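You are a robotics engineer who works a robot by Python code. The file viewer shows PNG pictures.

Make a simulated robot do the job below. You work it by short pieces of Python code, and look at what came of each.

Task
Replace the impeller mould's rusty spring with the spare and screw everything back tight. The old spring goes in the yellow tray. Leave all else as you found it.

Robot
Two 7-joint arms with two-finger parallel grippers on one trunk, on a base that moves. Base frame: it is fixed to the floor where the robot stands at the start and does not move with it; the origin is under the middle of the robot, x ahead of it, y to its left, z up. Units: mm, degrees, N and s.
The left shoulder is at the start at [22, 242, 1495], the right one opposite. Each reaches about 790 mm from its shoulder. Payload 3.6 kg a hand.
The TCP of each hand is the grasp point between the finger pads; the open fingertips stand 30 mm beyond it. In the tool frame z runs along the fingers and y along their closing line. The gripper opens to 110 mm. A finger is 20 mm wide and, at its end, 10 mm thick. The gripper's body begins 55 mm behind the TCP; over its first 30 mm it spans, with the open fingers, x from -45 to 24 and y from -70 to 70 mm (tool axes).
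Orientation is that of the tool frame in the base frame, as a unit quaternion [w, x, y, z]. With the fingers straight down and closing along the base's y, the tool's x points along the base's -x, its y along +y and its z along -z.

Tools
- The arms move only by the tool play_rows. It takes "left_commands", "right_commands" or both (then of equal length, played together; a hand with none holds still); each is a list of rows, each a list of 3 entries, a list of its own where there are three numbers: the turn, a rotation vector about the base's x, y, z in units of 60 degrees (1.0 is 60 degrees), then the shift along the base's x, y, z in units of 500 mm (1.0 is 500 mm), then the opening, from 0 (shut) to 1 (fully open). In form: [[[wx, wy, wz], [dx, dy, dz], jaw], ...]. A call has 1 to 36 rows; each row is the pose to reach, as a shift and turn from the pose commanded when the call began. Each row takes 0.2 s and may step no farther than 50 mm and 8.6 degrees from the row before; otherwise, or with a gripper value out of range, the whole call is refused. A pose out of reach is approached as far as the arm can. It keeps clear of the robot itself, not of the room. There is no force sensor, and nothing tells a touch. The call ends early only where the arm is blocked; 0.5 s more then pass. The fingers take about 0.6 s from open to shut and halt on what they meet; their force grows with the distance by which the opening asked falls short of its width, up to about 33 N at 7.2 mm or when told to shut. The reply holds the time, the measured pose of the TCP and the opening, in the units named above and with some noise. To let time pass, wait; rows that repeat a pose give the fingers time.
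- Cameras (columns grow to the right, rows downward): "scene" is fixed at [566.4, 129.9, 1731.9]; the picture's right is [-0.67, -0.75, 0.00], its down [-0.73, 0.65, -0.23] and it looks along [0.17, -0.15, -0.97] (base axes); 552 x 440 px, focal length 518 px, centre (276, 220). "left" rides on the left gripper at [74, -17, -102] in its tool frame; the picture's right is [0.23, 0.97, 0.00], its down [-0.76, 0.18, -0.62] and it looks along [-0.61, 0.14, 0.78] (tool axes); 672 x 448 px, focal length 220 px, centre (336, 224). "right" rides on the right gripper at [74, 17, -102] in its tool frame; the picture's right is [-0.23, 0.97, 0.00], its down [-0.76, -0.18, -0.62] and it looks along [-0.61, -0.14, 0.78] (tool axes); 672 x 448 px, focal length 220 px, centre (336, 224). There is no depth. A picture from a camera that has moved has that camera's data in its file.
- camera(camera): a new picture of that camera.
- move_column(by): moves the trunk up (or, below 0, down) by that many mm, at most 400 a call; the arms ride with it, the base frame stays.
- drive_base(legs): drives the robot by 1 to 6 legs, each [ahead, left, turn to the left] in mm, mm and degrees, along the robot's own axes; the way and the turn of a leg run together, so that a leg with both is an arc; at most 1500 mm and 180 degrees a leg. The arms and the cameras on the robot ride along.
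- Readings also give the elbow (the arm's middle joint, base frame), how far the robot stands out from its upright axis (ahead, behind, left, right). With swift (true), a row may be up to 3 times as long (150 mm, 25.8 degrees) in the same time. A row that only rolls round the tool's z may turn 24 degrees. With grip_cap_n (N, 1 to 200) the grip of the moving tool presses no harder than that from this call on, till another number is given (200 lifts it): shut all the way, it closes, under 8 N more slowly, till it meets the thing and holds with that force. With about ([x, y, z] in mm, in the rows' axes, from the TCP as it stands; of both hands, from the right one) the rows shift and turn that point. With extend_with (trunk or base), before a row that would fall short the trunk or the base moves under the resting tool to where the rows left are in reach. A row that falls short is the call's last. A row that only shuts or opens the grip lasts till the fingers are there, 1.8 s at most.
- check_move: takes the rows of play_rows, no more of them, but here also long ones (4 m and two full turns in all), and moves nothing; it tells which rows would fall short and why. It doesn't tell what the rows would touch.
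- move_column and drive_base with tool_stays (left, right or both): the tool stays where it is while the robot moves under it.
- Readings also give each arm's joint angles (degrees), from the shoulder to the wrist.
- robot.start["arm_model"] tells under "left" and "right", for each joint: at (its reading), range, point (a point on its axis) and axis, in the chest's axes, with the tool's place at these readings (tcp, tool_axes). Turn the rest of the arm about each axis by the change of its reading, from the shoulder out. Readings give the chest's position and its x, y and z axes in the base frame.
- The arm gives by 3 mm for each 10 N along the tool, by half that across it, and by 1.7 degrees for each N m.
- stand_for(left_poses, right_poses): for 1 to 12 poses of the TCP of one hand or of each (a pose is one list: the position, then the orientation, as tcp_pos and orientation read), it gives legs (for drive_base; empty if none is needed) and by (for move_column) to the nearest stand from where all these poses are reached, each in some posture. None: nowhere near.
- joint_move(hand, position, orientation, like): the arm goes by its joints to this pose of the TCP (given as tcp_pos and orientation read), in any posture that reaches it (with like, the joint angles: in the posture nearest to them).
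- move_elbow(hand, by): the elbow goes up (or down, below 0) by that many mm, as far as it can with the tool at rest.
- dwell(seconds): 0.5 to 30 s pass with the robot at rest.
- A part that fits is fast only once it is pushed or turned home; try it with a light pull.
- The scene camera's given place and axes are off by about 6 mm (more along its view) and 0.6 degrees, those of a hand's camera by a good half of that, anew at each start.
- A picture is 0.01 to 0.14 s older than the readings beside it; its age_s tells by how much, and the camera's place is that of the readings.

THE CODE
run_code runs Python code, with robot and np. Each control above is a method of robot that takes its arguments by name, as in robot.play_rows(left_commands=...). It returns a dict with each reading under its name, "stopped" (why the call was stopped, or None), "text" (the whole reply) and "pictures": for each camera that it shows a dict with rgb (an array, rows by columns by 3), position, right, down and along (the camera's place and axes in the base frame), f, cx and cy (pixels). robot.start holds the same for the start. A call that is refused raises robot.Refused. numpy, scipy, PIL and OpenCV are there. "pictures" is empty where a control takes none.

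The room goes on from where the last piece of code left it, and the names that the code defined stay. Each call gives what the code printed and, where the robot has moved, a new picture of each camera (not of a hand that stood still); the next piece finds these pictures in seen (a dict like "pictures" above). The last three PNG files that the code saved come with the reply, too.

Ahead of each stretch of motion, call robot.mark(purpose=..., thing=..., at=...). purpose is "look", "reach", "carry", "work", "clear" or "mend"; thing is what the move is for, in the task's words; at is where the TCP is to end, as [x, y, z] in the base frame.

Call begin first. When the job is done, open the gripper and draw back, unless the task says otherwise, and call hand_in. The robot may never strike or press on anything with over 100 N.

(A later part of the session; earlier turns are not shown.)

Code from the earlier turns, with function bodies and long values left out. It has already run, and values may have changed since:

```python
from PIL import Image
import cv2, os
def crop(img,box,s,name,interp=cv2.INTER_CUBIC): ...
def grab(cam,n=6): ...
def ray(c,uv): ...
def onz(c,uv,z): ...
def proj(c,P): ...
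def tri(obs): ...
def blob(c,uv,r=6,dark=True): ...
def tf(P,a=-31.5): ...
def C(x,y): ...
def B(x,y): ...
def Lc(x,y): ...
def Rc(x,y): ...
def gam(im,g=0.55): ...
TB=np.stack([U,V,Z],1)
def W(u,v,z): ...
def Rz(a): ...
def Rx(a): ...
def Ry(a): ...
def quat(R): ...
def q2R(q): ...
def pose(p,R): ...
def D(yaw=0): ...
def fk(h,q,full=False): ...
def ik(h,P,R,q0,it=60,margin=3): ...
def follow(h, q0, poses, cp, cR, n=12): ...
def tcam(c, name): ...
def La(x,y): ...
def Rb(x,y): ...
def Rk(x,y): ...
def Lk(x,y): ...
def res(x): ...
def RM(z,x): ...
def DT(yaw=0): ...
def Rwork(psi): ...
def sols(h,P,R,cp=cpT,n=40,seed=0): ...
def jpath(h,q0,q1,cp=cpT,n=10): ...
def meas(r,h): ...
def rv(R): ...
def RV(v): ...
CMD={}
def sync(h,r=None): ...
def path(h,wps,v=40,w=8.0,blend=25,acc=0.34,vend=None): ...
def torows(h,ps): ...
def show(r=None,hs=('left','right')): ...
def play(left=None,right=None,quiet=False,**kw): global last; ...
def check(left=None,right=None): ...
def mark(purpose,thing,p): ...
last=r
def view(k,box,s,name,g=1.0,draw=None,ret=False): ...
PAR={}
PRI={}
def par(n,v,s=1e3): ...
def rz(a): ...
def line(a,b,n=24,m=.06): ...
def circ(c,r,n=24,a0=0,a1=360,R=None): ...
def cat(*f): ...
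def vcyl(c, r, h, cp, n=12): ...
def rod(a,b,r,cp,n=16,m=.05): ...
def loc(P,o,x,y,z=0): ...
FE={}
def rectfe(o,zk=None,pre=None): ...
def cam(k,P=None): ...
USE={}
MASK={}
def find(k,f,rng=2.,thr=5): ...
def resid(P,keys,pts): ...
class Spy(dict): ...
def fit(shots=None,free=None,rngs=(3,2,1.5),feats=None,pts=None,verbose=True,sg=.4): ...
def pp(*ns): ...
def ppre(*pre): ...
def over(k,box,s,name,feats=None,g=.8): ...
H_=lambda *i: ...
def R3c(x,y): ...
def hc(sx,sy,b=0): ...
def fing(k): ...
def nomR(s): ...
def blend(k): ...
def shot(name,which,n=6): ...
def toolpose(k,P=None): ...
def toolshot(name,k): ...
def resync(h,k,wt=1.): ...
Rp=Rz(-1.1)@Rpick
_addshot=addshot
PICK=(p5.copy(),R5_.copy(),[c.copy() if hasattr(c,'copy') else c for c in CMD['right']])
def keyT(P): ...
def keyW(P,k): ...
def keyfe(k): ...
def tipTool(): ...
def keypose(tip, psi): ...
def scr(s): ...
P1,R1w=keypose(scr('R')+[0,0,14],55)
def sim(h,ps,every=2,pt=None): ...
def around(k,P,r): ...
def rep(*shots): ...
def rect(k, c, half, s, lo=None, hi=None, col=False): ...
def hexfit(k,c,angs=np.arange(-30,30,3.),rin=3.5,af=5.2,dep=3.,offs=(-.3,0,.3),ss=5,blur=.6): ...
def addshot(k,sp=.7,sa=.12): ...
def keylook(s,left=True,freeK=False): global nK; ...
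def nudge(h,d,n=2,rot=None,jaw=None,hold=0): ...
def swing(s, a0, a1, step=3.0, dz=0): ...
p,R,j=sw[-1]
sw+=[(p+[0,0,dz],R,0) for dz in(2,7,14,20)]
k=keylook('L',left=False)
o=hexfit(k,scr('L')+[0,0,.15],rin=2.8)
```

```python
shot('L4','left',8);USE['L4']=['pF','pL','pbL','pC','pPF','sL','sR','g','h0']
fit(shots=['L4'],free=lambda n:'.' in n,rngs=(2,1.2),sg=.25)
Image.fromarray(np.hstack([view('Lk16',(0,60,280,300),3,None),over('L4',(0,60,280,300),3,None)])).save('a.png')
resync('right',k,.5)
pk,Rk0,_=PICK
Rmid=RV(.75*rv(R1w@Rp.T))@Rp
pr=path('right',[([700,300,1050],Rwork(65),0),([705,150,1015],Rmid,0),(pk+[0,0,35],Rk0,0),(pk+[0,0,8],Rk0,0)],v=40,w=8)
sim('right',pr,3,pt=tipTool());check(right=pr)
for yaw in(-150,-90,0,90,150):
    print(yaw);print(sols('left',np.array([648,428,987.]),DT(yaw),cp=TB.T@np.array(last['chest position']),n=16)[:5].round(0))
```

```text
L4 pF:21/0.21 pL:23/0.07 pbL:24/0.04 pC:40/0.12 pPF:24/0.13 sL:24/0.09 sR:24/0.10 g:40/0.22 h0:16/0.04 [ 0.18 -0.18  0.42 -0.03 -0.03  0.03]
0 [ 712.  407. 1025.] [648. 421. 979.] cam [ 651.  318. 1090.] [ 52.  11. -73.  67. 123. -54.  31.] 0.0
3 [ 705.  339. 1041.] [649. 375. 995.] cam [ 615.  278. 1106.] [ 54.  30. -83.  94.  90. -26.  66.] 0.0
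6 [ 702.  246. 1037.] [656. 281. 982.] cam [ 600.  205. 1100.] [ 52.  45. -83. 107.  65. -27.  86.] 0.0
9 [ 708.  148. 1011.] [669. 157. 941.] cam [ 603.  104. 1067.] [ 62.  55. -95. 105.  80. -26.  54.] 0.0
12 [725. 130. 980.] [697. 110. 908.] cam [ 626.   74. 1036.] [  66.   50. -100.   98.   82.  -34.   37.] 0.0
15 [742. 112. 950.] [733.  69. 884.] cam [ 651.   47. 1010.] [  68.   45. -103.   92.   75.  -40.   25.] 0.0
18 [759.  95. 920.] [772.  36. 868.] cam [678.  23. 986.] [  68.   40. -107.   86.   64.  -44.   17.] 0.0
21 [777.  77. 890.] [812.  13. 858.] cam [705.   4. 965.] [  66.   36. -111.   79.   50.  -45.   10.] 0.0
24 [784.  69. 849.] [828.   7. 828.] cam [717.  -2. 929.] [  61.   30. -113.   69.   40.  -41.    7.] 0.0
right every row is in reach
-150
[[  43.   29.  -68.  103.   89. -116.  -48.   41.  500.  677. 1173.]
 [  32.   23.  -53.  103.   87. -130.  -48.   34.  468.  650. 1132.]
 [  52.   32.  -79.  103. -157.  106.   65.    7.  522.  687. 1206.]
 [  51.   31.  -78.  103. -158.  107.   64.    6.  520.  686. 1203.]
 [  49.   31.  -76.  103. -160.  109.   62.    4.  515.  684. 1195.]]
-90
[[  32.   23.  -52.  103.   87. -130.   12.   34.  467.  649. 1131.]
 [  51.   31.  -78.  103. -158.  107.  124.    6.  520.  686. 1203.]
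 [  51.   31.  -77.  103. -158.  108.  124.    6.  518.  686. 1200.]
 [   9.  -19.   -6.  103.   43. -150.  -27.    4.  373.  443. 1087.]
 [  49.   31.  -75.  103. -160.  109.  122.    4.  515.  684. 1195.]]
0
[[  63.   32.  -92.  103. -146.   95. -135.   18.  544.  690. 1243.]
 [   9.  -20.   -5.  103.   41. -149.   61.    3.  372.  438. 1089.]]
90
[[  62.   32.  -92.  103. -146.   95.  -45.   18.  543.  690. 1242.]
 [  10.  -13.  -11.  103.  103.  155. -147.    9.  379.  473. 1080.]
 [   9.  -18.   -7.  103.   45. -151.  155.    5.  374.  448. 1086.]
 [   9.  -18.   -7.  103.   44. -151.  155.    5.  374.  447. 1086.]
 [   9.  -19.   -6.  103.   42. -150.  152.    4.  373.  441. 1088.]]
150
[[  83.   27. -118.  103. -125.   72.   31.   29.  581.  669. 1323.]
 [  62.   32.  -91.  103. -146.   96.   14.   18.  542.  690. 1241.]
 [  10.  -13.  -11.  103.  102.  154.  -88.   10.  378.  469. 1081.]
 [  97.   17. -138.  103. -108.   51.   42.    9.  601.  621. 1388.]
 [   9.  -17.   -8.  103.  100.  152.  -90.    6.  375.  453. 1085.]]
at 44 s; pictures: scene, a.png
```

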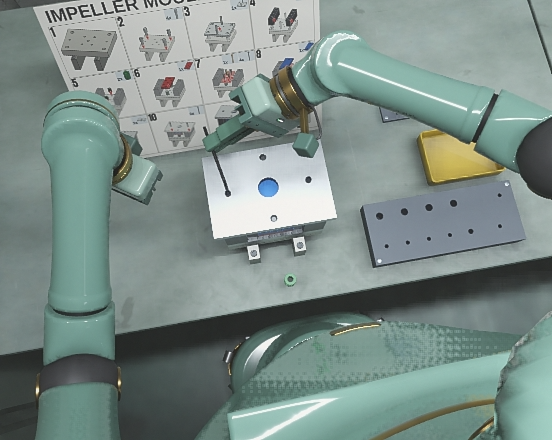

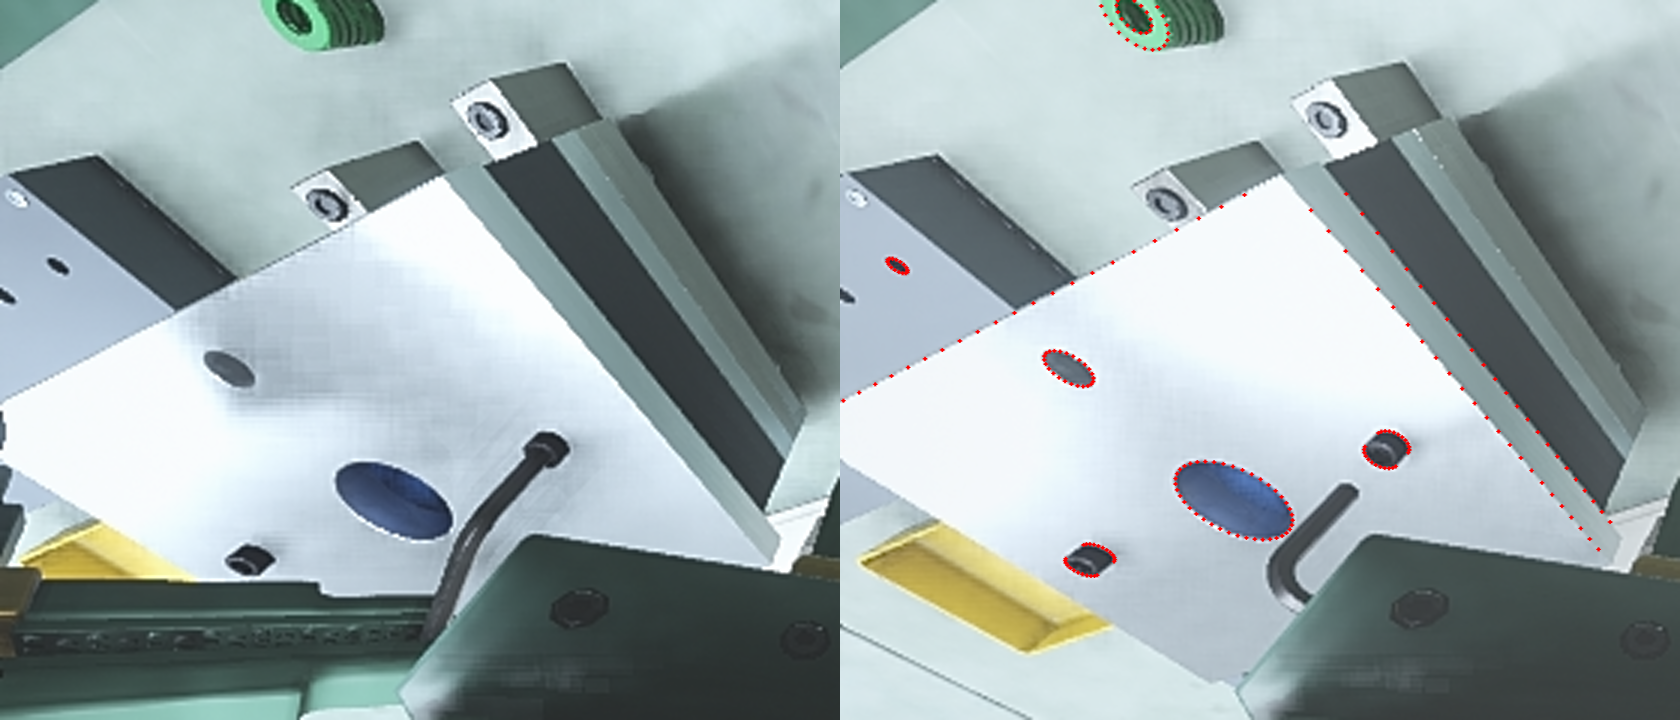

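```python
resync('left','L4')
YL=-255
pl=path('left',[([668,545,1015],DT(-110),22),([658,490,1012],DT(-185),20),(scr('L')+[0,0,40],DT(YL),18)],v=40,w=8.4)
print(len(pl),len(pr));sim('left',pl,3);check(left=pl)
```

```text
29 25
0 [ 669.  562. 1011.]  cam [ 601.  593. 1112.] [  18.   17.  -13.  106.   93. -160.   51.] 0.0
3 [ 669.  557. 1012.]  cam [ 617.  611. 1114.] [  19.   17.  -13.  106.   94. -161.   31.] 0.1
6 [ 668.  551. 1013.]  cam [ 644.  622. 1115.] [  19.   17.  -15.  106.   95. -161.    8.] 0.1
9 [ 668.  545. 1015.]  cam [ 675.  620. 1117.] [  20.   18.  -16.  106.   96. -161.  -15.] 0.1
12 [ 665.  528. 1014.]  cam [ 702.  594. 1116.] [  20.   17.  -19.  107.   96. -161.  -36.] 0.1
15 [ 662.  510. 1013.]  cam [ 722.  555. 1115.] [  20.   16.  -22.  107.   96. -161.  -58.] 0.1
18 [ 658.  492. 1012.]  cam [ 732.  508. 1114.] [  21.   15.  -24.  107.   95. -161.  -80.] 0.1
21 [ 655.  471. 1009.]  cam [ 728.  455. 1111.] [  21.   13.  -26.  107.   93. -161. -103.] 0.1
24 [ 652.  450. 1005.]  cam [ 711.  404. 1107.] [  21.   10.  -28.  106.   91. -161. -126.] 0.1
27 [ 649.  430. 1002.]  cam [ 687.  366. 1104.] [  20.    7.  -29.  105.   88. -160. -148.] 0.1
28 [ 648.  428. 1001.]  cam [ 684.  362. 1103.] [  20.    7.  -30.  105.   87. -160. -150.] 0.0
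left every row is in reach
at 44 s; pictures: scene
```

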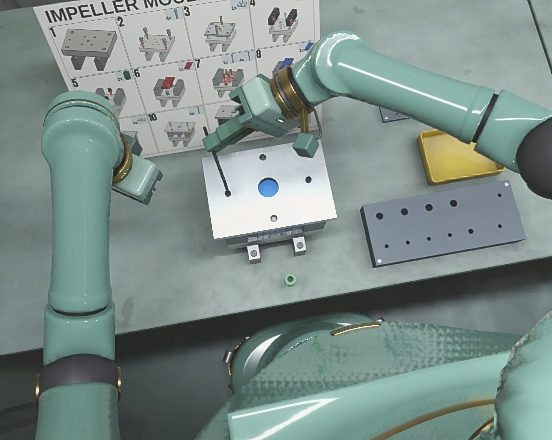

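```python
mark('reach','left screw',scr('L')+[0,0,26])
r=robot.move_elbow(hand='left',by=90);last=r;show()
shot('L5','left',4);USE['L5']=USE['L4'];fit(shots=['L5'],free=lambda n:'.' in n,rngs=(3,2,1.2),sg=.25);print(toolpose('L5')[0]-CMD['left'][0]);resync('left','L5')
YL=-235
pl=path('left',[([668,545,1015],DT(-105),22),([658,490,1012],DT(-170),20),(scr('L')+[0,0,38],DT(YL),18)],v=40,w=8.4)
sim('left',pl,30);check(left=pl)
play(left=pl,right=pr);print(last['text'])
```

```text
left at [ 668.86  562.69 1010.8 ] err [-0.53  0.08  0.4 ] rot [ 0.22 -0.04  0.03] w 29.9 q [  35   43  -47  105   93 -120   50] el [ 445.  746. 1180.]
right at [ 713.45  415.27 1024.  ] err [ 0.23 -0.41  1.29] rot [0.04 0.09 0.09] w 4.0 q [ 52   8 -72  61 126 -58  28] el [ 549.   48. 1183.]
L5 pF:21/0.24 pL:23/0.06 pbL:24/0.05 pC:40/0.17 pPF:24/0.15 sL:24/0.11 sR:24/0.09 g:39/0.20 h0:16/0.08 [ 0.25 -0.41  0.35  0.03  0.05 -0.03]
[0.18 0.34 0.2 ]
0 [ 670.  562. 1011.]  cam [ 601.  593. 1113.] [  35.   43.  -47.  105.   94. -120.   47.] 0.0
25 [648. 428. 999.]  cam [ 704.  378. 1101.] [  36.   24.  -54.  105.   90. -131. -130.] 0.0
left every row is in reach
t 50.5 rows 26
left at [647.48 427.62 997.4 ] err [-0.68 -0.28 -1.93] rot [ 0.43 -0.21 -0.18] w 17.9 q [  36   25  -55  105   90 -131 -130] el [ 478.  655. 1141.]
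right at [784.53  66.75 849.4 ] err [ 0.45 -2.47 -0.05] rot [ 0.03  0.04 -0.04] w 4.0 q [  59   31 -110   68   40  -42    5] el [ 539.  -72. 1214.]
time: 50.5
left_tcp_pos: [775.5, 26.3, 997.4]
left_orientation: [-0.004, 0.727, -0.686, 0.001]
left_width: 17.9
left_joint angles: [36.4, 24.6, -54.8, 104.6, 89.9, -130.7, -130.4]
left_elbow: [749.9, 309.2, 1141.3]
right_tcp_pos: [703.8, -353.0, 849.4]
right_orientation: [0.124, -0.463, 0.848, -0.228]
right_width: 4.0
right_joint angles: [59.4, 30.7, -109.8, 68.5, 40.1, -41.5, 5.1]
right_elbow: [421.7, -342.6, 1213.5]
left joints allow a turn about the tool's z of: [40.0, -300.0]
right joints allow a turn about the tool's z of: [250.0, -210.0]
trunk travel left (down, up): [-488.0, 275.0]
robot x, y, heading: [387.2, 117.6, -31.0]
stands out: [540.0, 289.0, 421.0, 453.0]
chest position: [397.4, 112.9, 1373.3]
chest axes: [[0.8569, -0.5145, -0.0321], [0.5147, 0.8574, 0.0001], [0.0275, -0.0166, 0.9995]]
at 50 s; pictures: scene, right, left
```

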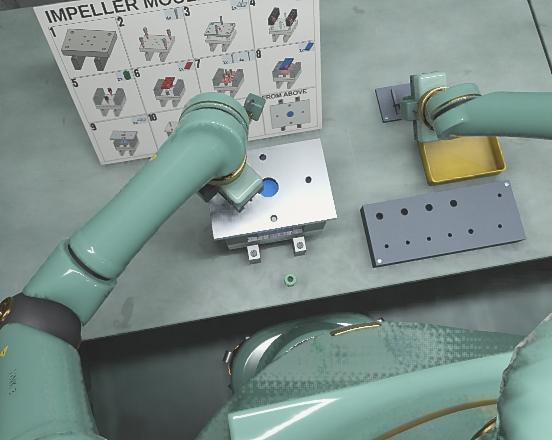

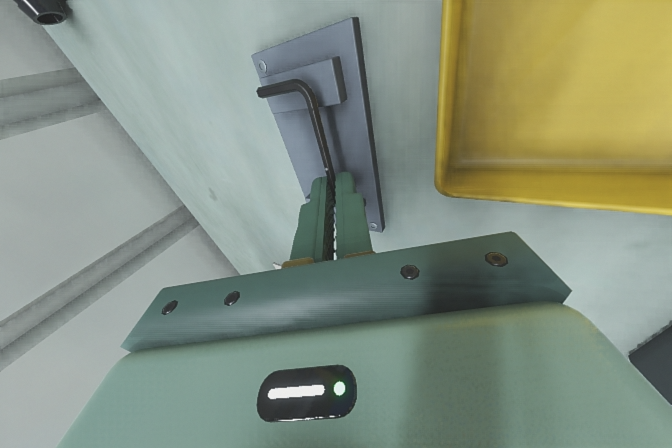

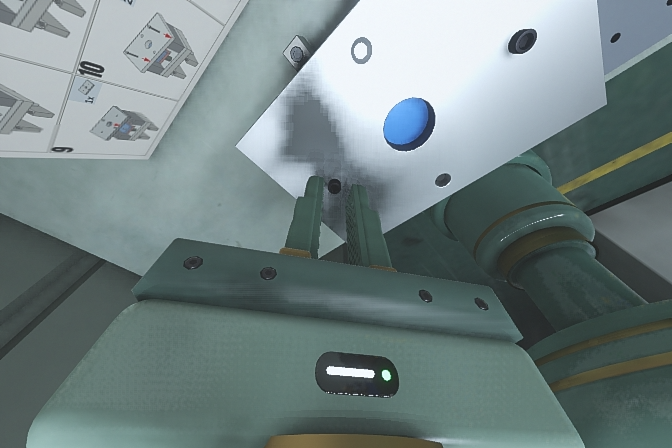

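```python
def addshot(k,sp=1.,sa=.15):_addshot(k,1.,.15)
for n in PAR:
    if '.' in n: PRI[n]=(0,1. if int(n[-1])<3 else .15)
def gmask(h,w):
    # picture region hidden by the gripper at opening w
    c=cam('tR' if h=='right' else 'tL');out=[]
    for s in(-1,1):
        X=[[x,s*(w/2+y),z] for x in(-11,11) for y,z in((-1,31),(11,31),(18,10),(28,-45),(-1,-45))]
        out.append(cv2.convexHull(proj(c,np.array(X,float)).astype(np.float32)).reshape(-1,2).tolist())
    b=[(0,448),(50,448),(118,348),(160,284),(514,228),(575,290),(672,400),(672,448)] if h=='right' else [(20,448),(128,290),(174,234),(500,284),(528,342),(595,448)]
    return out+[b]
nS=100
def locate(h,feats,n=6,rngs=(4,2.5,1.2),free=None,mask=(),quiet=False):
    global nS
    nS+=1;k='%s%d'%(h[0].upper(),nS);shot(k,h,n);USE[k]=list(feats);MASK[k]=gmask(h,last[h+'_width'])+list(mask)
    fit(shots=[k],free=lambda n:n.startswith(k+'.') or (free is not None and n in free),rngs=rngs,verbose=False,sg=.25)
    p,R=toolpose(k)
    if not quiet:rep(k);print(k,'tool',p,'err',p-CMD[h][0],'rot',rv(R@CMD[h][1].T))
    return k
kl=locate('left',['pL','pB','pF','pR','pC','pPF','pPB','sR','sL'])
kr=locate('right',['hF','hbF','hB','hR'])
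over(kl,(220,0,640,270),3.5,'a.png');
for k in list(USE):
    if k.startswith('Lk') and k not in('Lk7','Lk14'):USE.pop(k)
for k in('R8','R9','R10','R11','R12','R15','R16','R17'):USE.pop(k)
for k in USE:USE[k]=[f for f in USE[k] if not(f[0]=='K' and k in('R13','R14','R18','R19','Lk14'))]
USE['R18']=['sL','pC','pPF','pF','pL'];USE['R19']=['sL','pC','pPB','pB','pL'];USE['R13']=['sR','pR','pbR','pC','pPF','pPB','sL','pF']
Ksave={n:PAR[n] for n in PAR if n[0]=='K'}
fit(rngs=(2,1.2,1.),sg=.25,verbose=False);PAR.update(Ksave);rep(kl,kr,'R14','R18','R19','R13')
ppre('p','sL','sR','sr','sh');ppre('right','left','f');pp('hu','hv','hz','rz')
```

```text
L101 pL:15/0.10 pB:13/0.18 pF:19/0.10 pR:10/0.08 pC:40/0.30 pPF:24/0.23 pPB:24/0.49 sR:24/0.36 sL:24/0.18 [-0.4  -0.91  0.65  0.05 -0.04 -0.06]
L101 tool [648.01 426.98 998.47] err [-0.16 -0.93 -0.86] rot [ 0.53 -0.24 -0.23]
R102 hF:19/0.03 hbF:21/0.12 hB:17/0.08 hR:24/0.07 [ 0.15  0.79 -0.54  0.12  0.05  0.06]
R102 tool [784.21  67.53 848.81] err [ 0.13 -1.7  -0.64] rot [ 0.17  0.12 -0.04]
L101 pL:14/0.10 pB:13/0.16 pF:19/0.10 pR:10/0.08 pC:38/0.25 pPF:24/0.16 pPB:24/0.32 sR:24/0.31 sL:24/0.22 [-0.5  -0.79  0.75  0.06 -0.05 -0.05]
R102 hF:19/0.05 hbF:21/0.12 hB:16/0.05 hR:24/0.07 [ 0.08  0.91 -0.56  0.11  0.05  0.04]
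R14 sL:24/0.09 pF:16/0.30 pbF:20/0.16 pL:16/0.08 pC:40/0.12 pPF:24/0.19 [-1.23 -0.43 -0.94 -0.14 -0.32 -0.07]
R18 sL:20/0.12 pC:40/0.11 pPF:10/0.38 pF:5/0.13 pL:10/0.15 [-0.05 -0.54 -1.11  0.07 -0.06  0.09]
R19 sL:24/0.23 pC:29/0.27 pPB:24/0.15 pB:19/0.28 pL:9/0.54 [ 0.86  0.42 -1.69 -0.    0.02  0.13]
R13 sR:24/0.12 pR:19/0.09 pbR:19/0.05 pC:32/0.09 pPF:24/0.15 pPB:24/0.19 sL:24/0.18 pF:10/0.05 [ 0.42 -0.37  0.07 -0.09 -0.18 -0.02]
pu=646.89(0.24) pv=365.06(0.24) pz=955.68(0.30) pa=-0.98(0.04) pA=65.72(0.07) pB=94.93(0.10) pr=15.93(0.03) ppost=50.04(0.06) ppr=5.45(0.02) pth=13.88(0.06) sRu=645.81(0.25) sRv=302.07(0.24) sLu=648.12(0.25) sLv=428.04(0.25) sr=4.57(0.02) sh=5.88(0.05)
left0=0.49(0.16) left1=-1.60(0.19) left2=-5.80(0.24) left3=-0.10(0.05) left4=0.05(0.05) left5=0.04(0.03) right0=-0.23(0.15) right1=0.67(0.16) right2=2.05(0.21) right3=-0.09(0.05) right4=0.33(0.05) right5=0.24(0.03) fw=9.65(0.04) fz=29.80(0.20) fo=0.78(0.07)
hu=811.48(0.39) hv=51.96(0.37) hz=807.02(0.42) rz=833.44(0.36)
at 50 s; pictures: a.png
```

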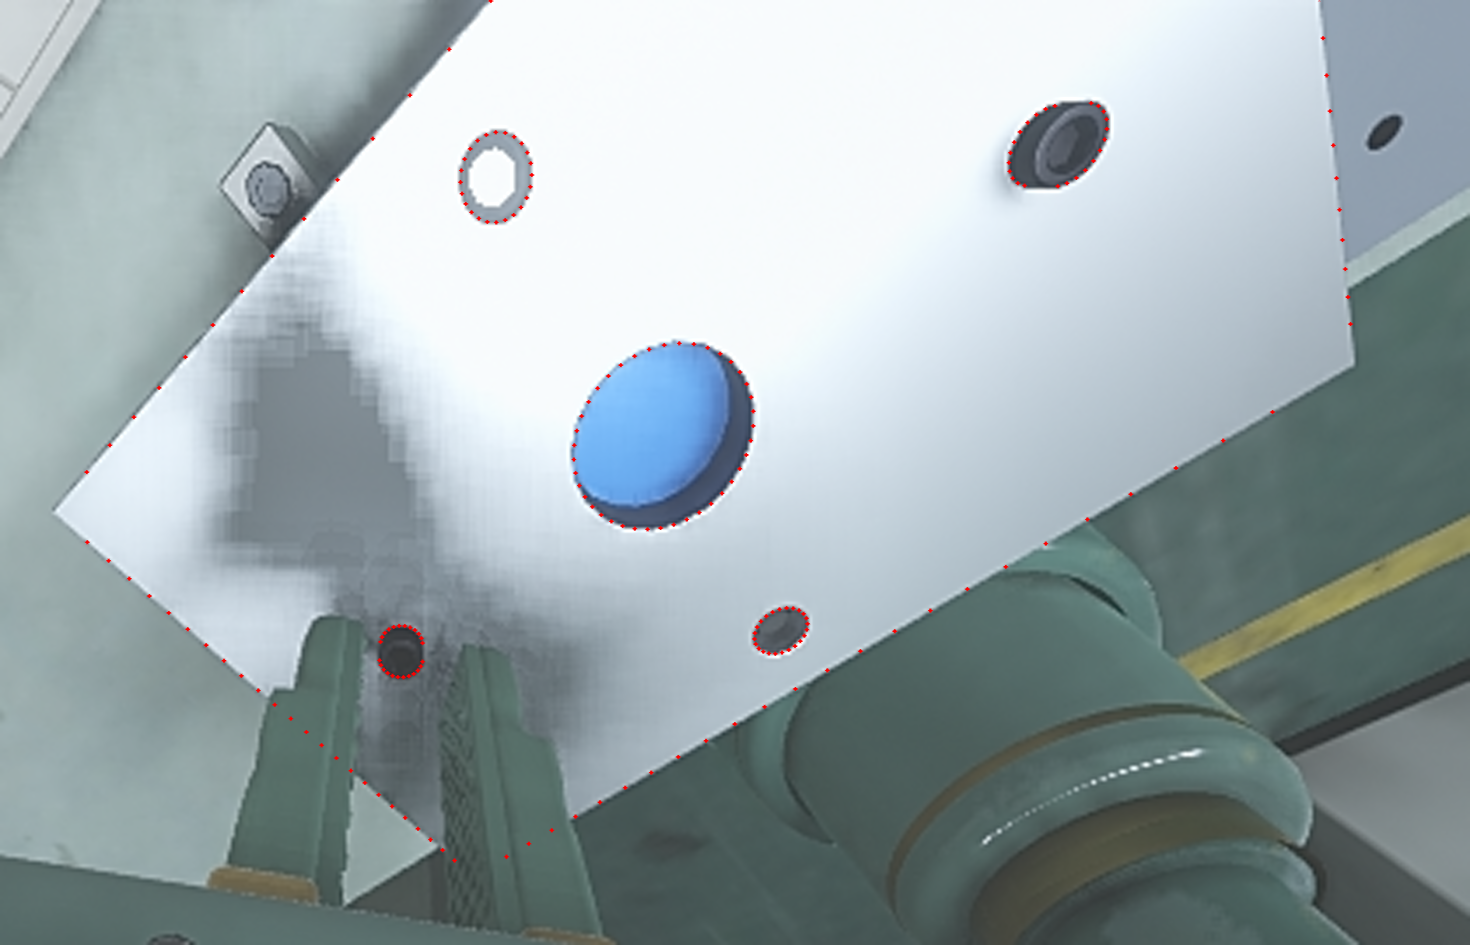

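```python
resync('left',kl)
S=scr('L');zg=PAR['pz']+31.3
Pg=np.array([S[0],S[1],zg])
play(left=[(Pg+[0,0,dz],DT(YL),j) for dz,j in((8,18),(3.5,17),(1,15),(0,14))])
kl=locate('left',['pL','pB','pF','pR','pC','pPF','pPB','sR'])
print(toolpose(kl)[0]-Pg)
view(kl,(290,150,390,230),10,'a.png',.6);
```

```text
t 51.8 rows 4
left at [649.59 429.73 985.9 ] err [ 1.47  1.7  -1.08] rot [-0.25 -0.07  0.06] w 14.7 q [  35   25  -54  103   87 -128 -134] el [ 471.  656. 1138.]
L103 pL:11/0.12 pB:13/0.24 pF:19/0.12 pR:10/0.17 pC:40/0.25 pPF:24/0.19 pPB:24/0.36 sR:24/0.44 [-0.85  0.02  1.42  0.06 -0.06  0.08]
L103 tool [648.67 429.76 987.51] err [0.55 1.72 0.53] rot [-0.2  -0.04  0.13]
[0.55 1.72 0.53]
at 52 s; pictures: scene, left, a.png
```

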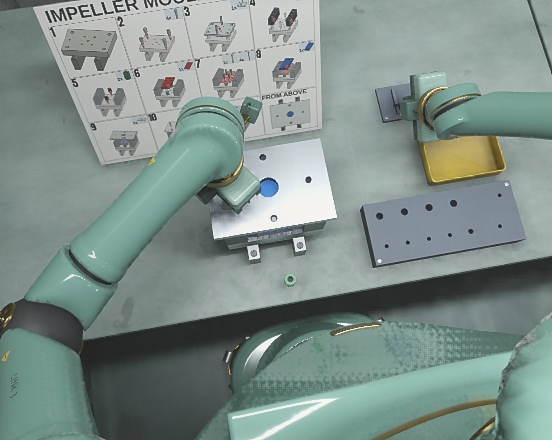

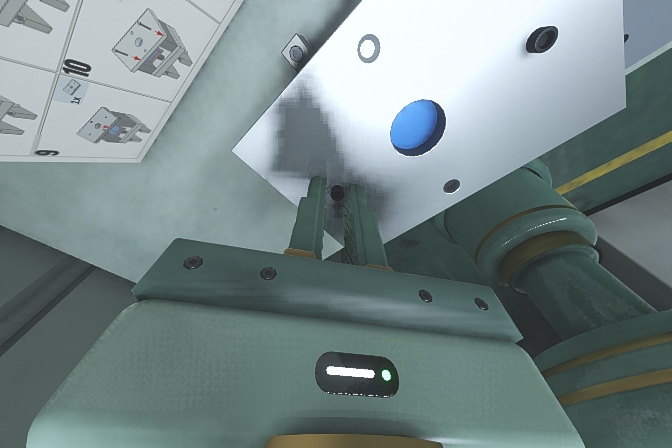

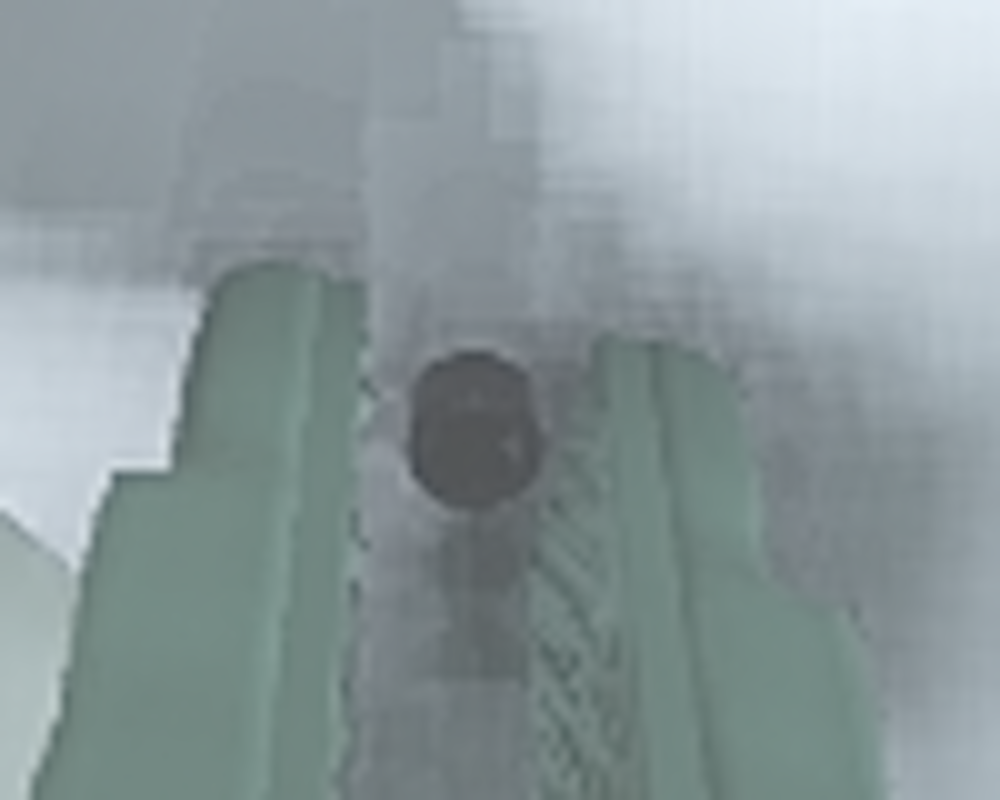

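```python
def roll(h,deg,start=None,step=23.,dz=0,jaw=None):
    p,R,j=start or CMD[h];j=j if jaw is None else jaw
    n=1
    while True:
        sp=np.minimum(1,np.minimum((np.arange(n)+1)*.5,(n-np.arange(n))*.5))
        if sp.sum()*step>=abs(deg):break
        n+=1
    s=np.cumsum(sp)/sp.sum()
    return [(p+[0,0,dz*x],R@Rz(-deg*x),j) for x in s]   # deg>0: anticlockwise from above with the fingers down
resync('left',kl)
mark('work','left screw',Pg)
Pc=Pg+[0,.3,0]
play(left=[(Pc,DT(YL),12),(Pc,DT(YL),0)])
kl=locate('left',['pL','pB','pF','pR','pC','pPF','pPB','sR']);print(toolpose(kl)[0]-Pg)
try:
    play(left=roll('left',295))
except robot.Refused as e: print('refused',e)
kl=locate('left',['pL','pB','pF','pR','pC','pPF','pPB','sR']);print(toolpose(kl)[0]-Pg)
view(kl,(290,150,390,230),10,'a.png',.6);
```

```text
t 52.3 rows 2
left at [647.5  429.51 986.  ] err [-0.62  1.17 -0.98] rot [-0.25 -0.07  0.06] w 8.2 q [  35   24  -54  103   87 -128 -133] el [ 471.  654. 1136.]
L104 pL:9/0.02 pB:13/0.19 pF:20/0.18 pR:10/0.16 pC:40/0.30 pPF:24/0.13 pPB:24/0.37 sR:24/0.36 [-0.72 -0.26  1.55  0.06 -0.06  0.06]
L104 tool [647.64 428.79 987.33] err [-0.48  0.46  0.35] rot [-0.13 -0.01  0.14]
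[-0.48  0.76  0.35]
t 55.6 rows 14
left at [647.39 428.15 987.7 ] err [-0.73 -0.19  0.72] rot [0.24 0.08 0.21] w 8.2 q [  27   18  -43  103   85 -140  161] el [ 446.  626. 1107.]
L105 pL:6/0.07 pB:18/0.15 pF:12/0.24 pR:0/0.00 pC:40/0.35 pPF:24/0.25 pPB:24/0.22 sR:0/0.00 [ 0.48  0.61  0.67 -0.02  0.06  0.09]
L105 tool [648.3  428.67 987.95] err [0.18 0.33 0.97] rot [0.22 0.15 0.37]
[0.18 0.63 0.97]
at 56 s; pictures: scene, left, a.png
```

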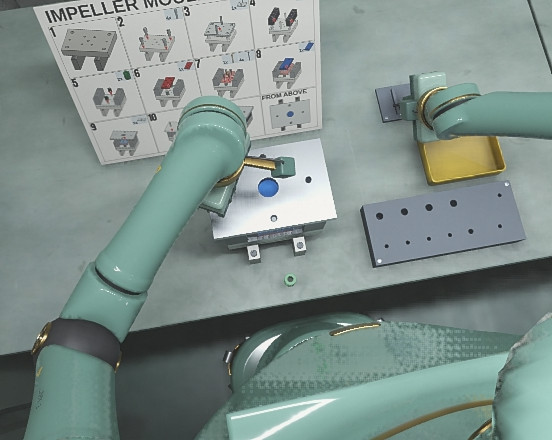

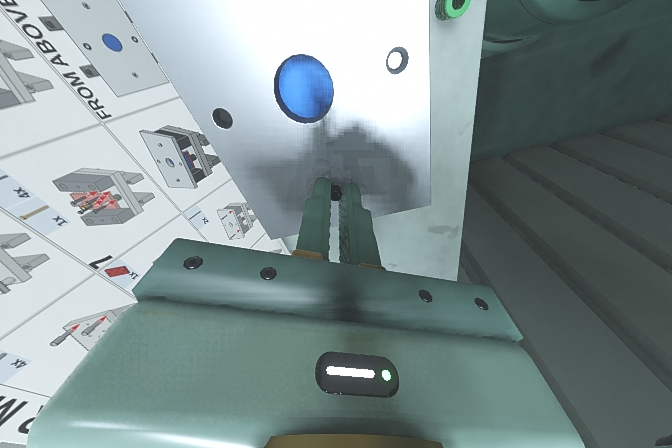

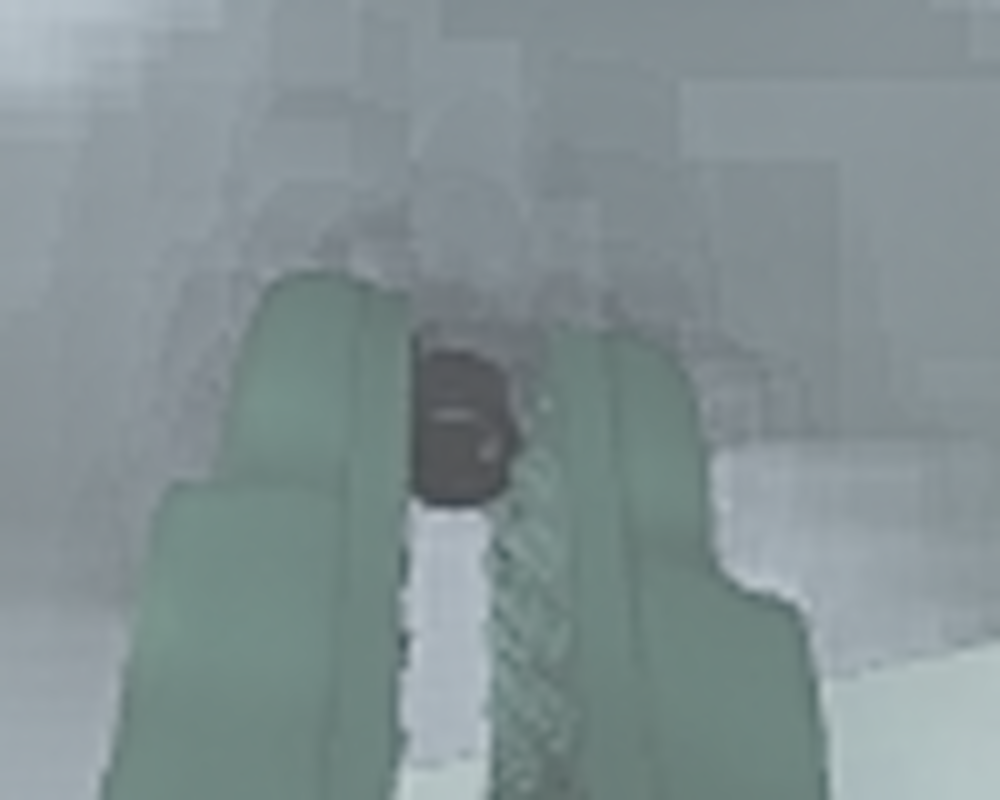

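```python
resync('right',kr);pk,Rk0=toolpose('R5');print(pk)
p,R,j=CMD['left']
pl=[(p,R,13)]+roll('left',-318,(p,R,13))
prr=[(pk+[0,0,dz],Rk0,0) for dz in(5,2,.6,0)]
mark('carry','hex key',pk)
play(left=pl,right=prr)
kr=locate('right',['hF','hbF','hB','hR']);print(toolpose(kr)[0]-pk)
kl=locate('left',['pL','pB','pF','pR','pC','pPF','pPB','sR']);print(toolpose(kl)[0]-Pg)
par('zL',.9,3);par('zR',.2,3)
for s_ in 'LR': FE['u'+s_]=lambda P,cp,s=s_:vcyl([P['s'+s+'u'],P['s'+s+'v'],P['pz']+P['sh']+P['z'+s]],P['sr'],P['sh'],cp)
def headz(k,s):
    USE[k]=[f for f in USE[k] if f!='s'+s]+['u'+s];m=MASK[k];MASK[k]=[]
    fit(shots=[k],feats=['u'+s],free=['z'+s],rngs=(3,2,1.2),verbose=False,sg=.25);MASK[k]=m;USE[k].remove('u'+s);pp('z'+s)
headz(kl,'L')
Image.fromarray(np.hstack([over(kl,(300,160,380,230),10,None,['uL'],.6),view(kr,(240,50,400,190),5,None,.6)])).save('a.png')
```

```text
[783.9   69.7  840.99]
t 59.1 rows 16
left at [648.95 427.7  986.5 ] err [ 0.83 -0.63 -0.48] rot [ 0.26  0.01 -0.45] w 13.6 q [  35   24  -55  103   88 -128 -156] el [ 474.  654. 1138.]
right at [784.32  72.84 841.2 ] err [0.42 3.14 0.21] rot [ 0.12 -0.05 -0.11] w 4.0 q [  59   29 -110   66   40  -41    5] el [ 535.  -66. 1209.]
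R106 hF:18/0.08 hbF:20/0.09 hB:19/0.09 hR:24/0.09 [ 0.81 -0.68  0.06  0.04 -0.    0.06]
R106 tool [785.27  71.9  841.83] err [1.37 2.2  0.84] rot [ 0.17 -0.01 -0.08]
[1.37 2.2  0.84]
L107 pL:8/0.11 pB:14/0.44 pF:21/0.17 pR:0/0.00 pC:40/0.37 pPF:24/0.22 pPB:23/0.29 sR:0/0.00 [-1.63  0.58  1.1  -0.01 -0.05  0.12]
L107 tool [647.77 427.98 987.37] err [-0.35 -0.36  0.39] rot [ 0.24 -0.   -0.3 ]
[-0.35 -0.06  0.39]
zL=1.57(0.16)
at 59 s; pictures: scene, right, left, a.png
```

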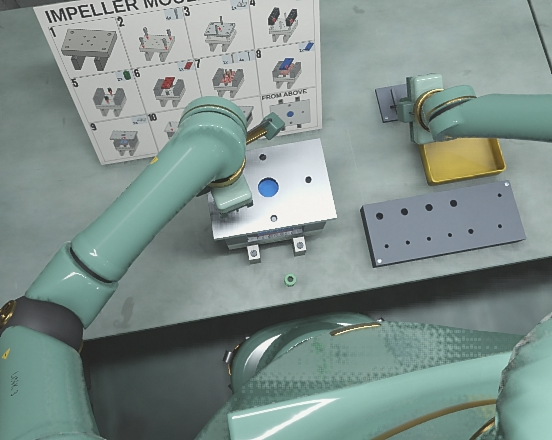

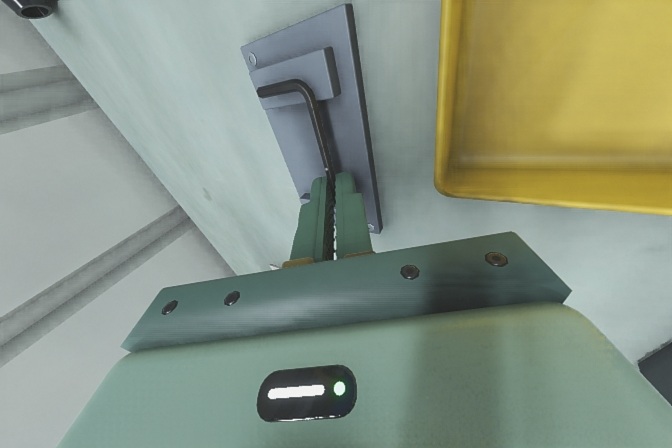

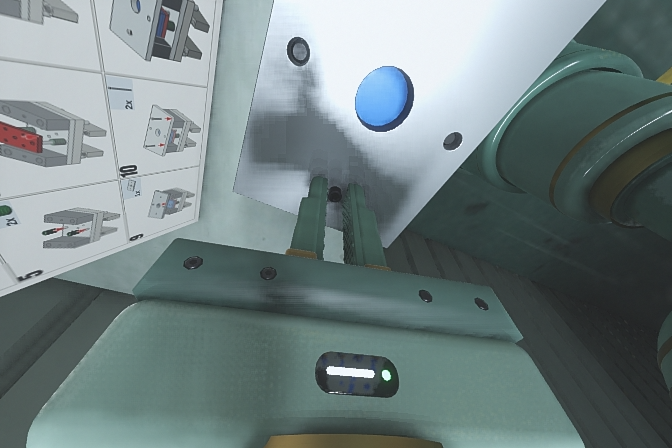

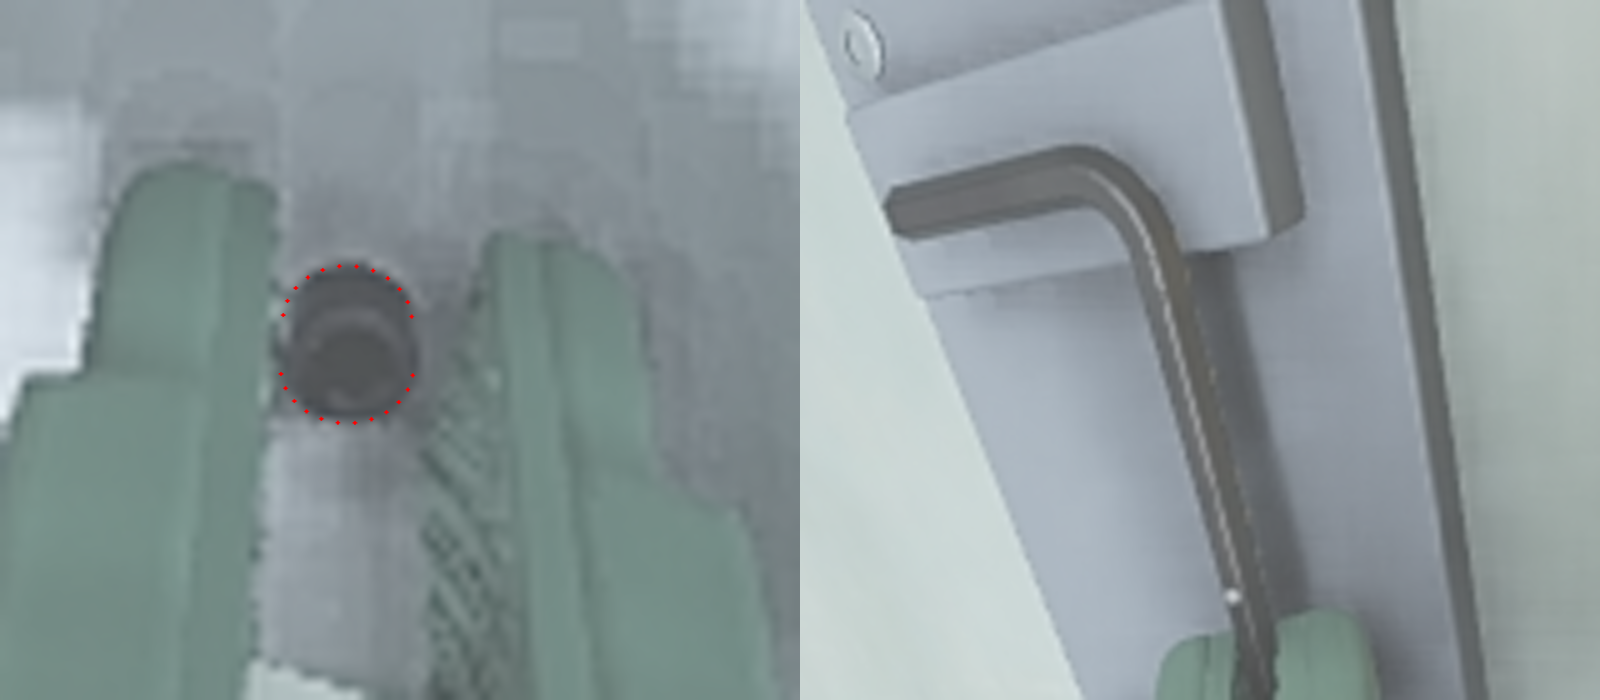

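```python
p,R,j=CMD['right'];p=p+[-.5,-1.,-.5];zt=R[:,2]
prr=[(p,R,0),(p,R,10),(p,R,11),(p-4*zt,R,11),(p-16*zt,R,12),(p-38*zt,R,16),(p-58*zt,R,18),(p-66*zt,R,18)]
p,R,j=CMD['left'];p=p+[0,0,.6]
pl=[(p,R,0)]*3+[(p+[0,0,2.2],R@Rz(-6),0)];pl+=roll('left',312,pl[-1])
mark('work','left screw',p)
play(left=pl,right=prr)
PF=['pL','pB','pF','pR','pC','pPF','pPB']
kl=locate('left',PF);print(toolpose(kl)[0]-Pg);headz(kl,'L')
kr=locate('right',['hF','hbF','hB','hR','hL'])
Image.fromarray(np.hstack([over(kl,(300,160,380,230),10,None,['uL'],.6),view(kr,(240,50,400,190),5,None,.6)])).save('a.png')
```

```text
t 63.7 rows 19
left at [649.14 428.17 988.2 ] err [ 1.02 -0.17 -1.58] rot [0.08 0.08 0.1 ] w 8.5 q [  30   20  -47  103   86 -136  162] el [ 456.  638. 1120.]
right at [749.74  70.89 897.7 ] err [-0.57  1.45  0.1 ] rot [-0.12 -0.46 -0.11] w 17.9 q [  63   40 -110   89   39  -54   14] el [ 523. -116. 1239.]
L108 pL:6/0.15 pB:19/0.21 pF:14/0.21 pR:0/0.00 pC:40/0.32 pPF:24/0.31 pPB:24/0.25 [-0.62  0.2   0.86  0.02  0.11  0.08]
L108 tool [647.9  427.67 988.73] err [-0.22 -0.67 -1.05] rot [0.2  0.28 0.24]
[-0.22 -0.37  1.75]
zL=1.88(0.16)
R109 hF:19/0.08 hbF:21/0.13 hB:22/0.08 hR:24/0.13 hL:10/0.13 [-0.19  0.7  -0.69  0.02 -0.02  0.04]
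R109 tool [749.47  71.7  897.04] err [-0.85  2.26 -0.55] rot [-0.09 -0.5  -0.08]
at 64 s; pictures: scene, right, left, a.png
```

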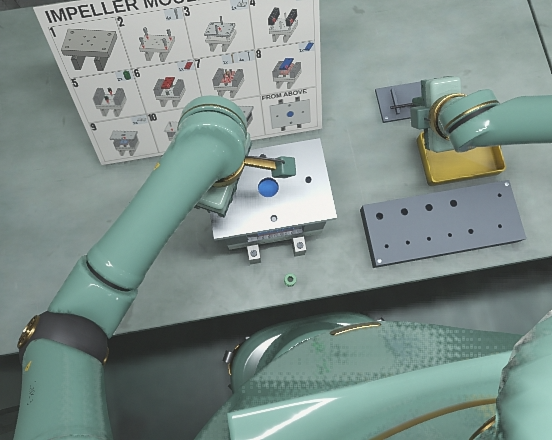

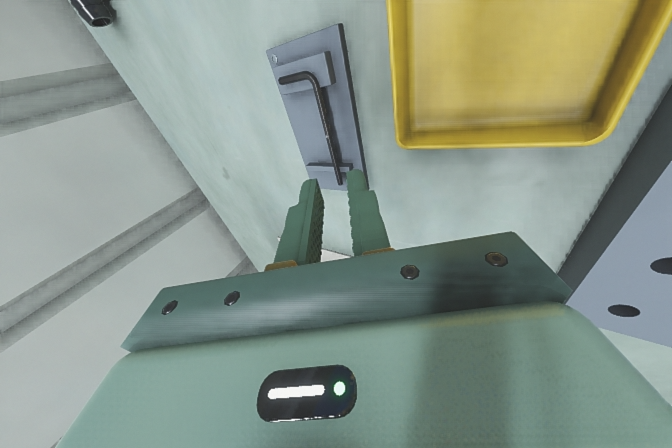

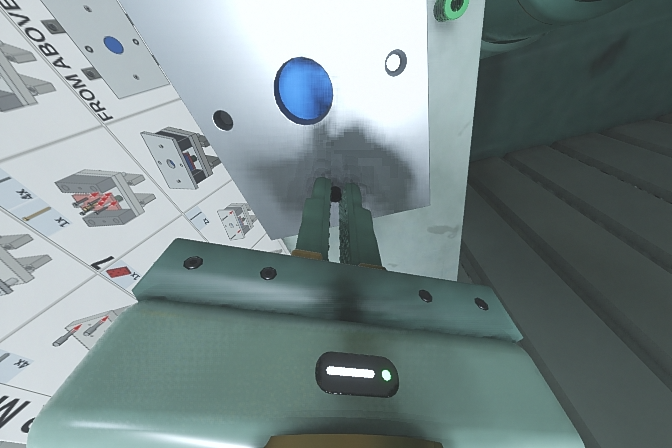

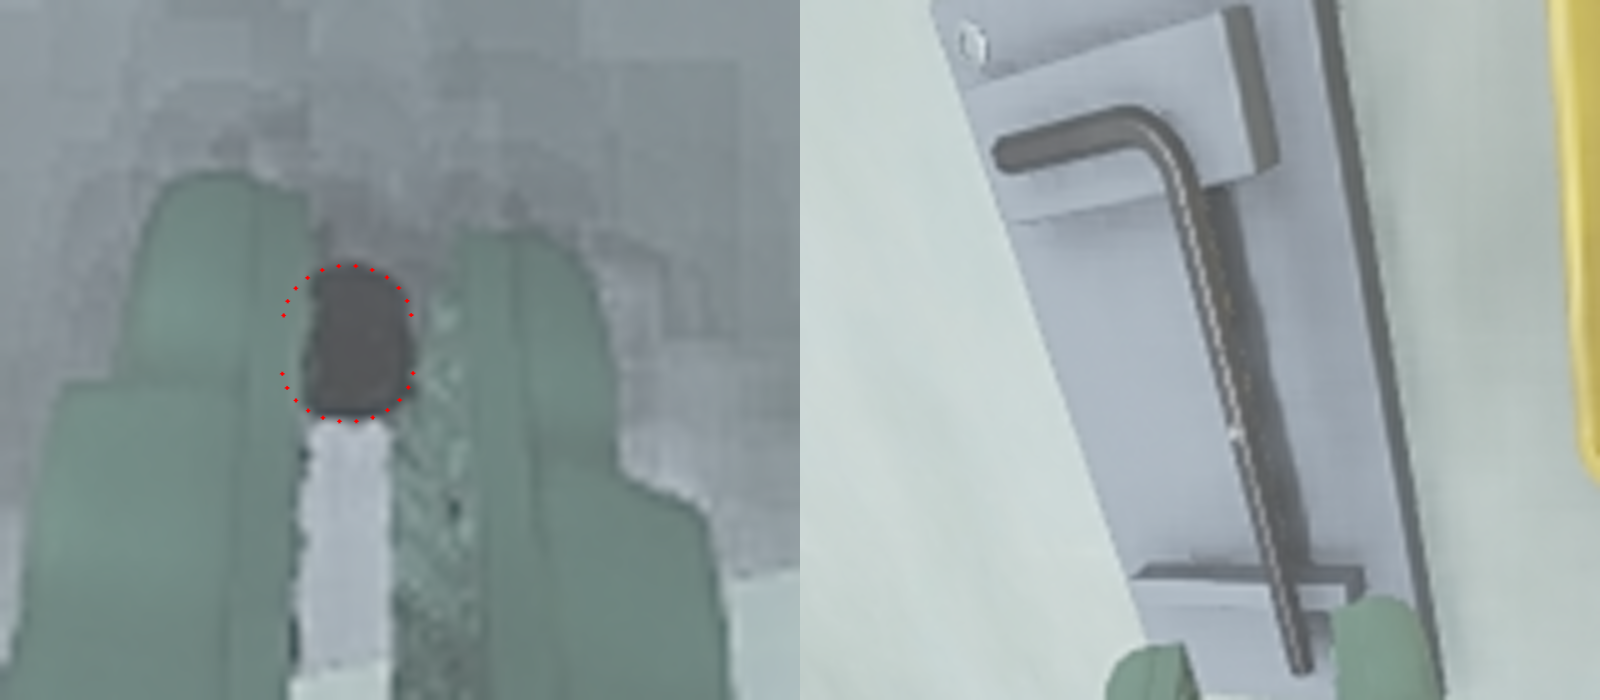

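```python
turns={'L':63+295+318}
def stroke(h,s,deg=318,pull=2.4):
    p,R,j=CMD[h];p=p+[0,0,deg/360-pull]
    ps=[(p,R,13)]+roll(h,-deg,(p,R,13));p,R,_=ps[-1]
    ps+=[(p,R,0),(p+[0,0,pull],R@Rz(-6),0)];ps+=roll(h,deg-6,ps[-1])
    play(**{h:ps});turns[s]+=deg
    k=locate(h,PF,quiet=True);e=toolpose(k)[0]-CMD[h][0];PAR['z'+s]=turns[s]/360
    print('turns %.2f'%(turns[s]/360),'tool',toolpose(k)[0],'err',e);headz(k,s)
    return k,e
CMD['left'][0]=CMD['left'][0]+0
for i in range(3):
    kl,e=stroke('left','L')
    if e[2]>-.3 or last['left_width']<7:break
over(kl,(300,160,380,230),10,'a.png',['uL'],.6);
```

```text
t 71.2 rows 33
left at [647.48 427.62 988.2 ] err [-0.64 -0.72 -2.46] rot [0.08 0.24 0.21] w 8.7 q [  32   22  -49  103   87 -134  162] el [ 464.  637. 1128.]
turns 2.76 tool [647.43 426.87 989.29] err [-0.69 -1.47 -1.38]
zL=2.80(0.18)
t 78.8 rows 33
left at [648.53 428.97 991.2 ] err [ 0.41  0.63 -0.35] rot [0.16 0.16 0.1 ] w 8.3 q [  34   23  -52  103   88 -132  163] el [ 470.  649. 1131.]
turns 3.64 tool [648.25 428.43 991.17] err [ 0.13  0.09 -0.38]
zL=3.73(0.18)
t 86.4 rows 33
left at [647.59 427.45 990.9 ] err [-0.54 -0.89 -1.53] rot [ 0.08  0.24 -0.26] w 8.3 q [  35   24  -54  104   89 -129  163] el [ 475.  651. 1138.]
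turns 4.53 tool [647.66 427.42 991.77] err [-0.46 -0.92 -0.66]
zL=4.53(0.16)
at 86 s; pictures: scene, left, a.png
```

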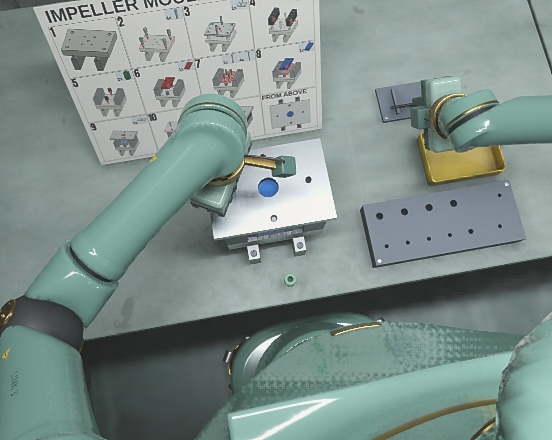

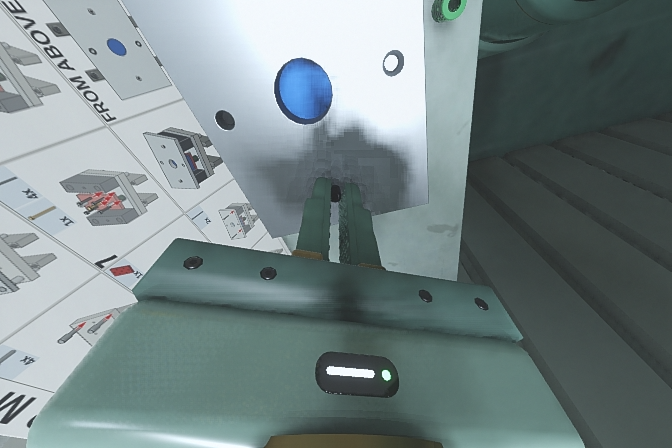

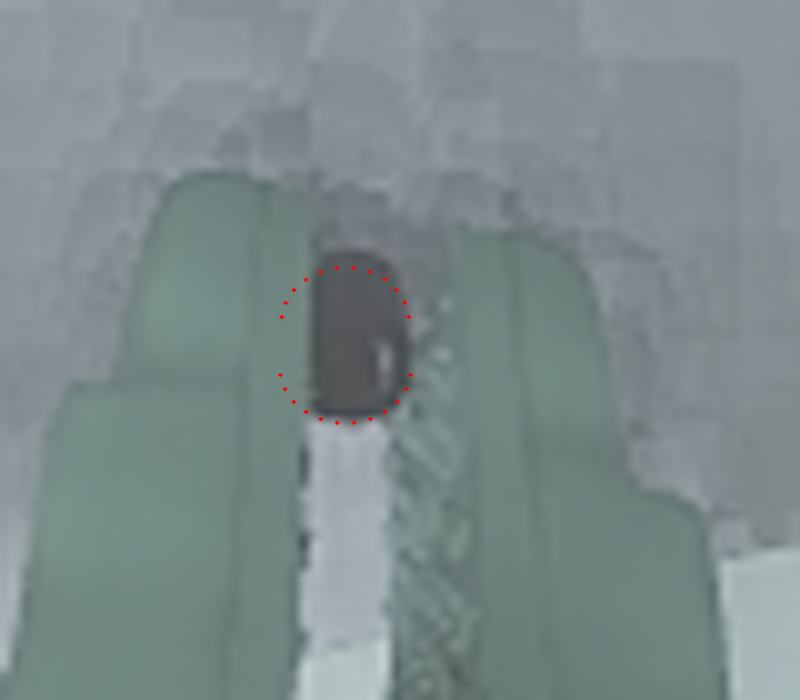

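```python
CMD_=CMD['left']
def stroke(h,s,deg=318,pull=2.4,deeper=0,d=(0,0)):
    p,R,j=CMD[h];p=p+[d[0],d[1],deg/360-pull-deeper]
    ps=[(CMD[h][0]+[0,0,deg/360-pull],R,13),(p,R@Rz(6),13)];ps+=roll(h,-deg+6,ps[-1]);p,R,_=ps[-1]
    ps+=[(p,R,0),(p+[0,0,pull],R@Rz(-6),0)];ps+=roll(h,deg-6,ps[-1])
    play(**{h:ps});turns[s]+=deg
    k=locate(h,PF,quiet=True);e=toolpose(k)[0]-CMD[h][0];PAR['z'+s]=turns[s]/360
    print('turns %.2f'%(turns[s]/360),'tool',toolpose(k)[0],'err',e);headz(k,s)
    return k,e
for s_ in 'LR': FE['u'+s_]=lambda P,cp,s=s_:(lambda a:circ([P['s'+s+'u'],P['s'+s+'v'],P['pz']+P['sh']+P['z'+s]],P['sr'],12,a+135,a+225))(np.degrees(np.arctan2(cp[1]-P['s'+s+'v'],cp[0]-P['s'+s+'u'])))
for i in range(3):
    kl,e=stroke('left','L',deeper=2.5 if i==0 else 0)
    if PAR['zL']-turns['L']/360>.7 or e[2]>0 or last['left_width']<7:break
over(kl,(300,160,380,230),10,'a.png',['uL'],.6);
```

```text
t 94.2 rows 34
left at [648.   427.35 990.5 ] err [-0.12 -0.99 -0.31] rot [-0.25  0.56 -0.01] w 8.8 q [  36   24  -54  103   89 -129  162] el [ 471.  654. 1140.]
turns 5.41 tool [648.49 427.6  991.6 ] err [ 0.37 -0.73  0.79]
zL=8.28(0.12)
at 94 s; pictures: scene, a.png
```

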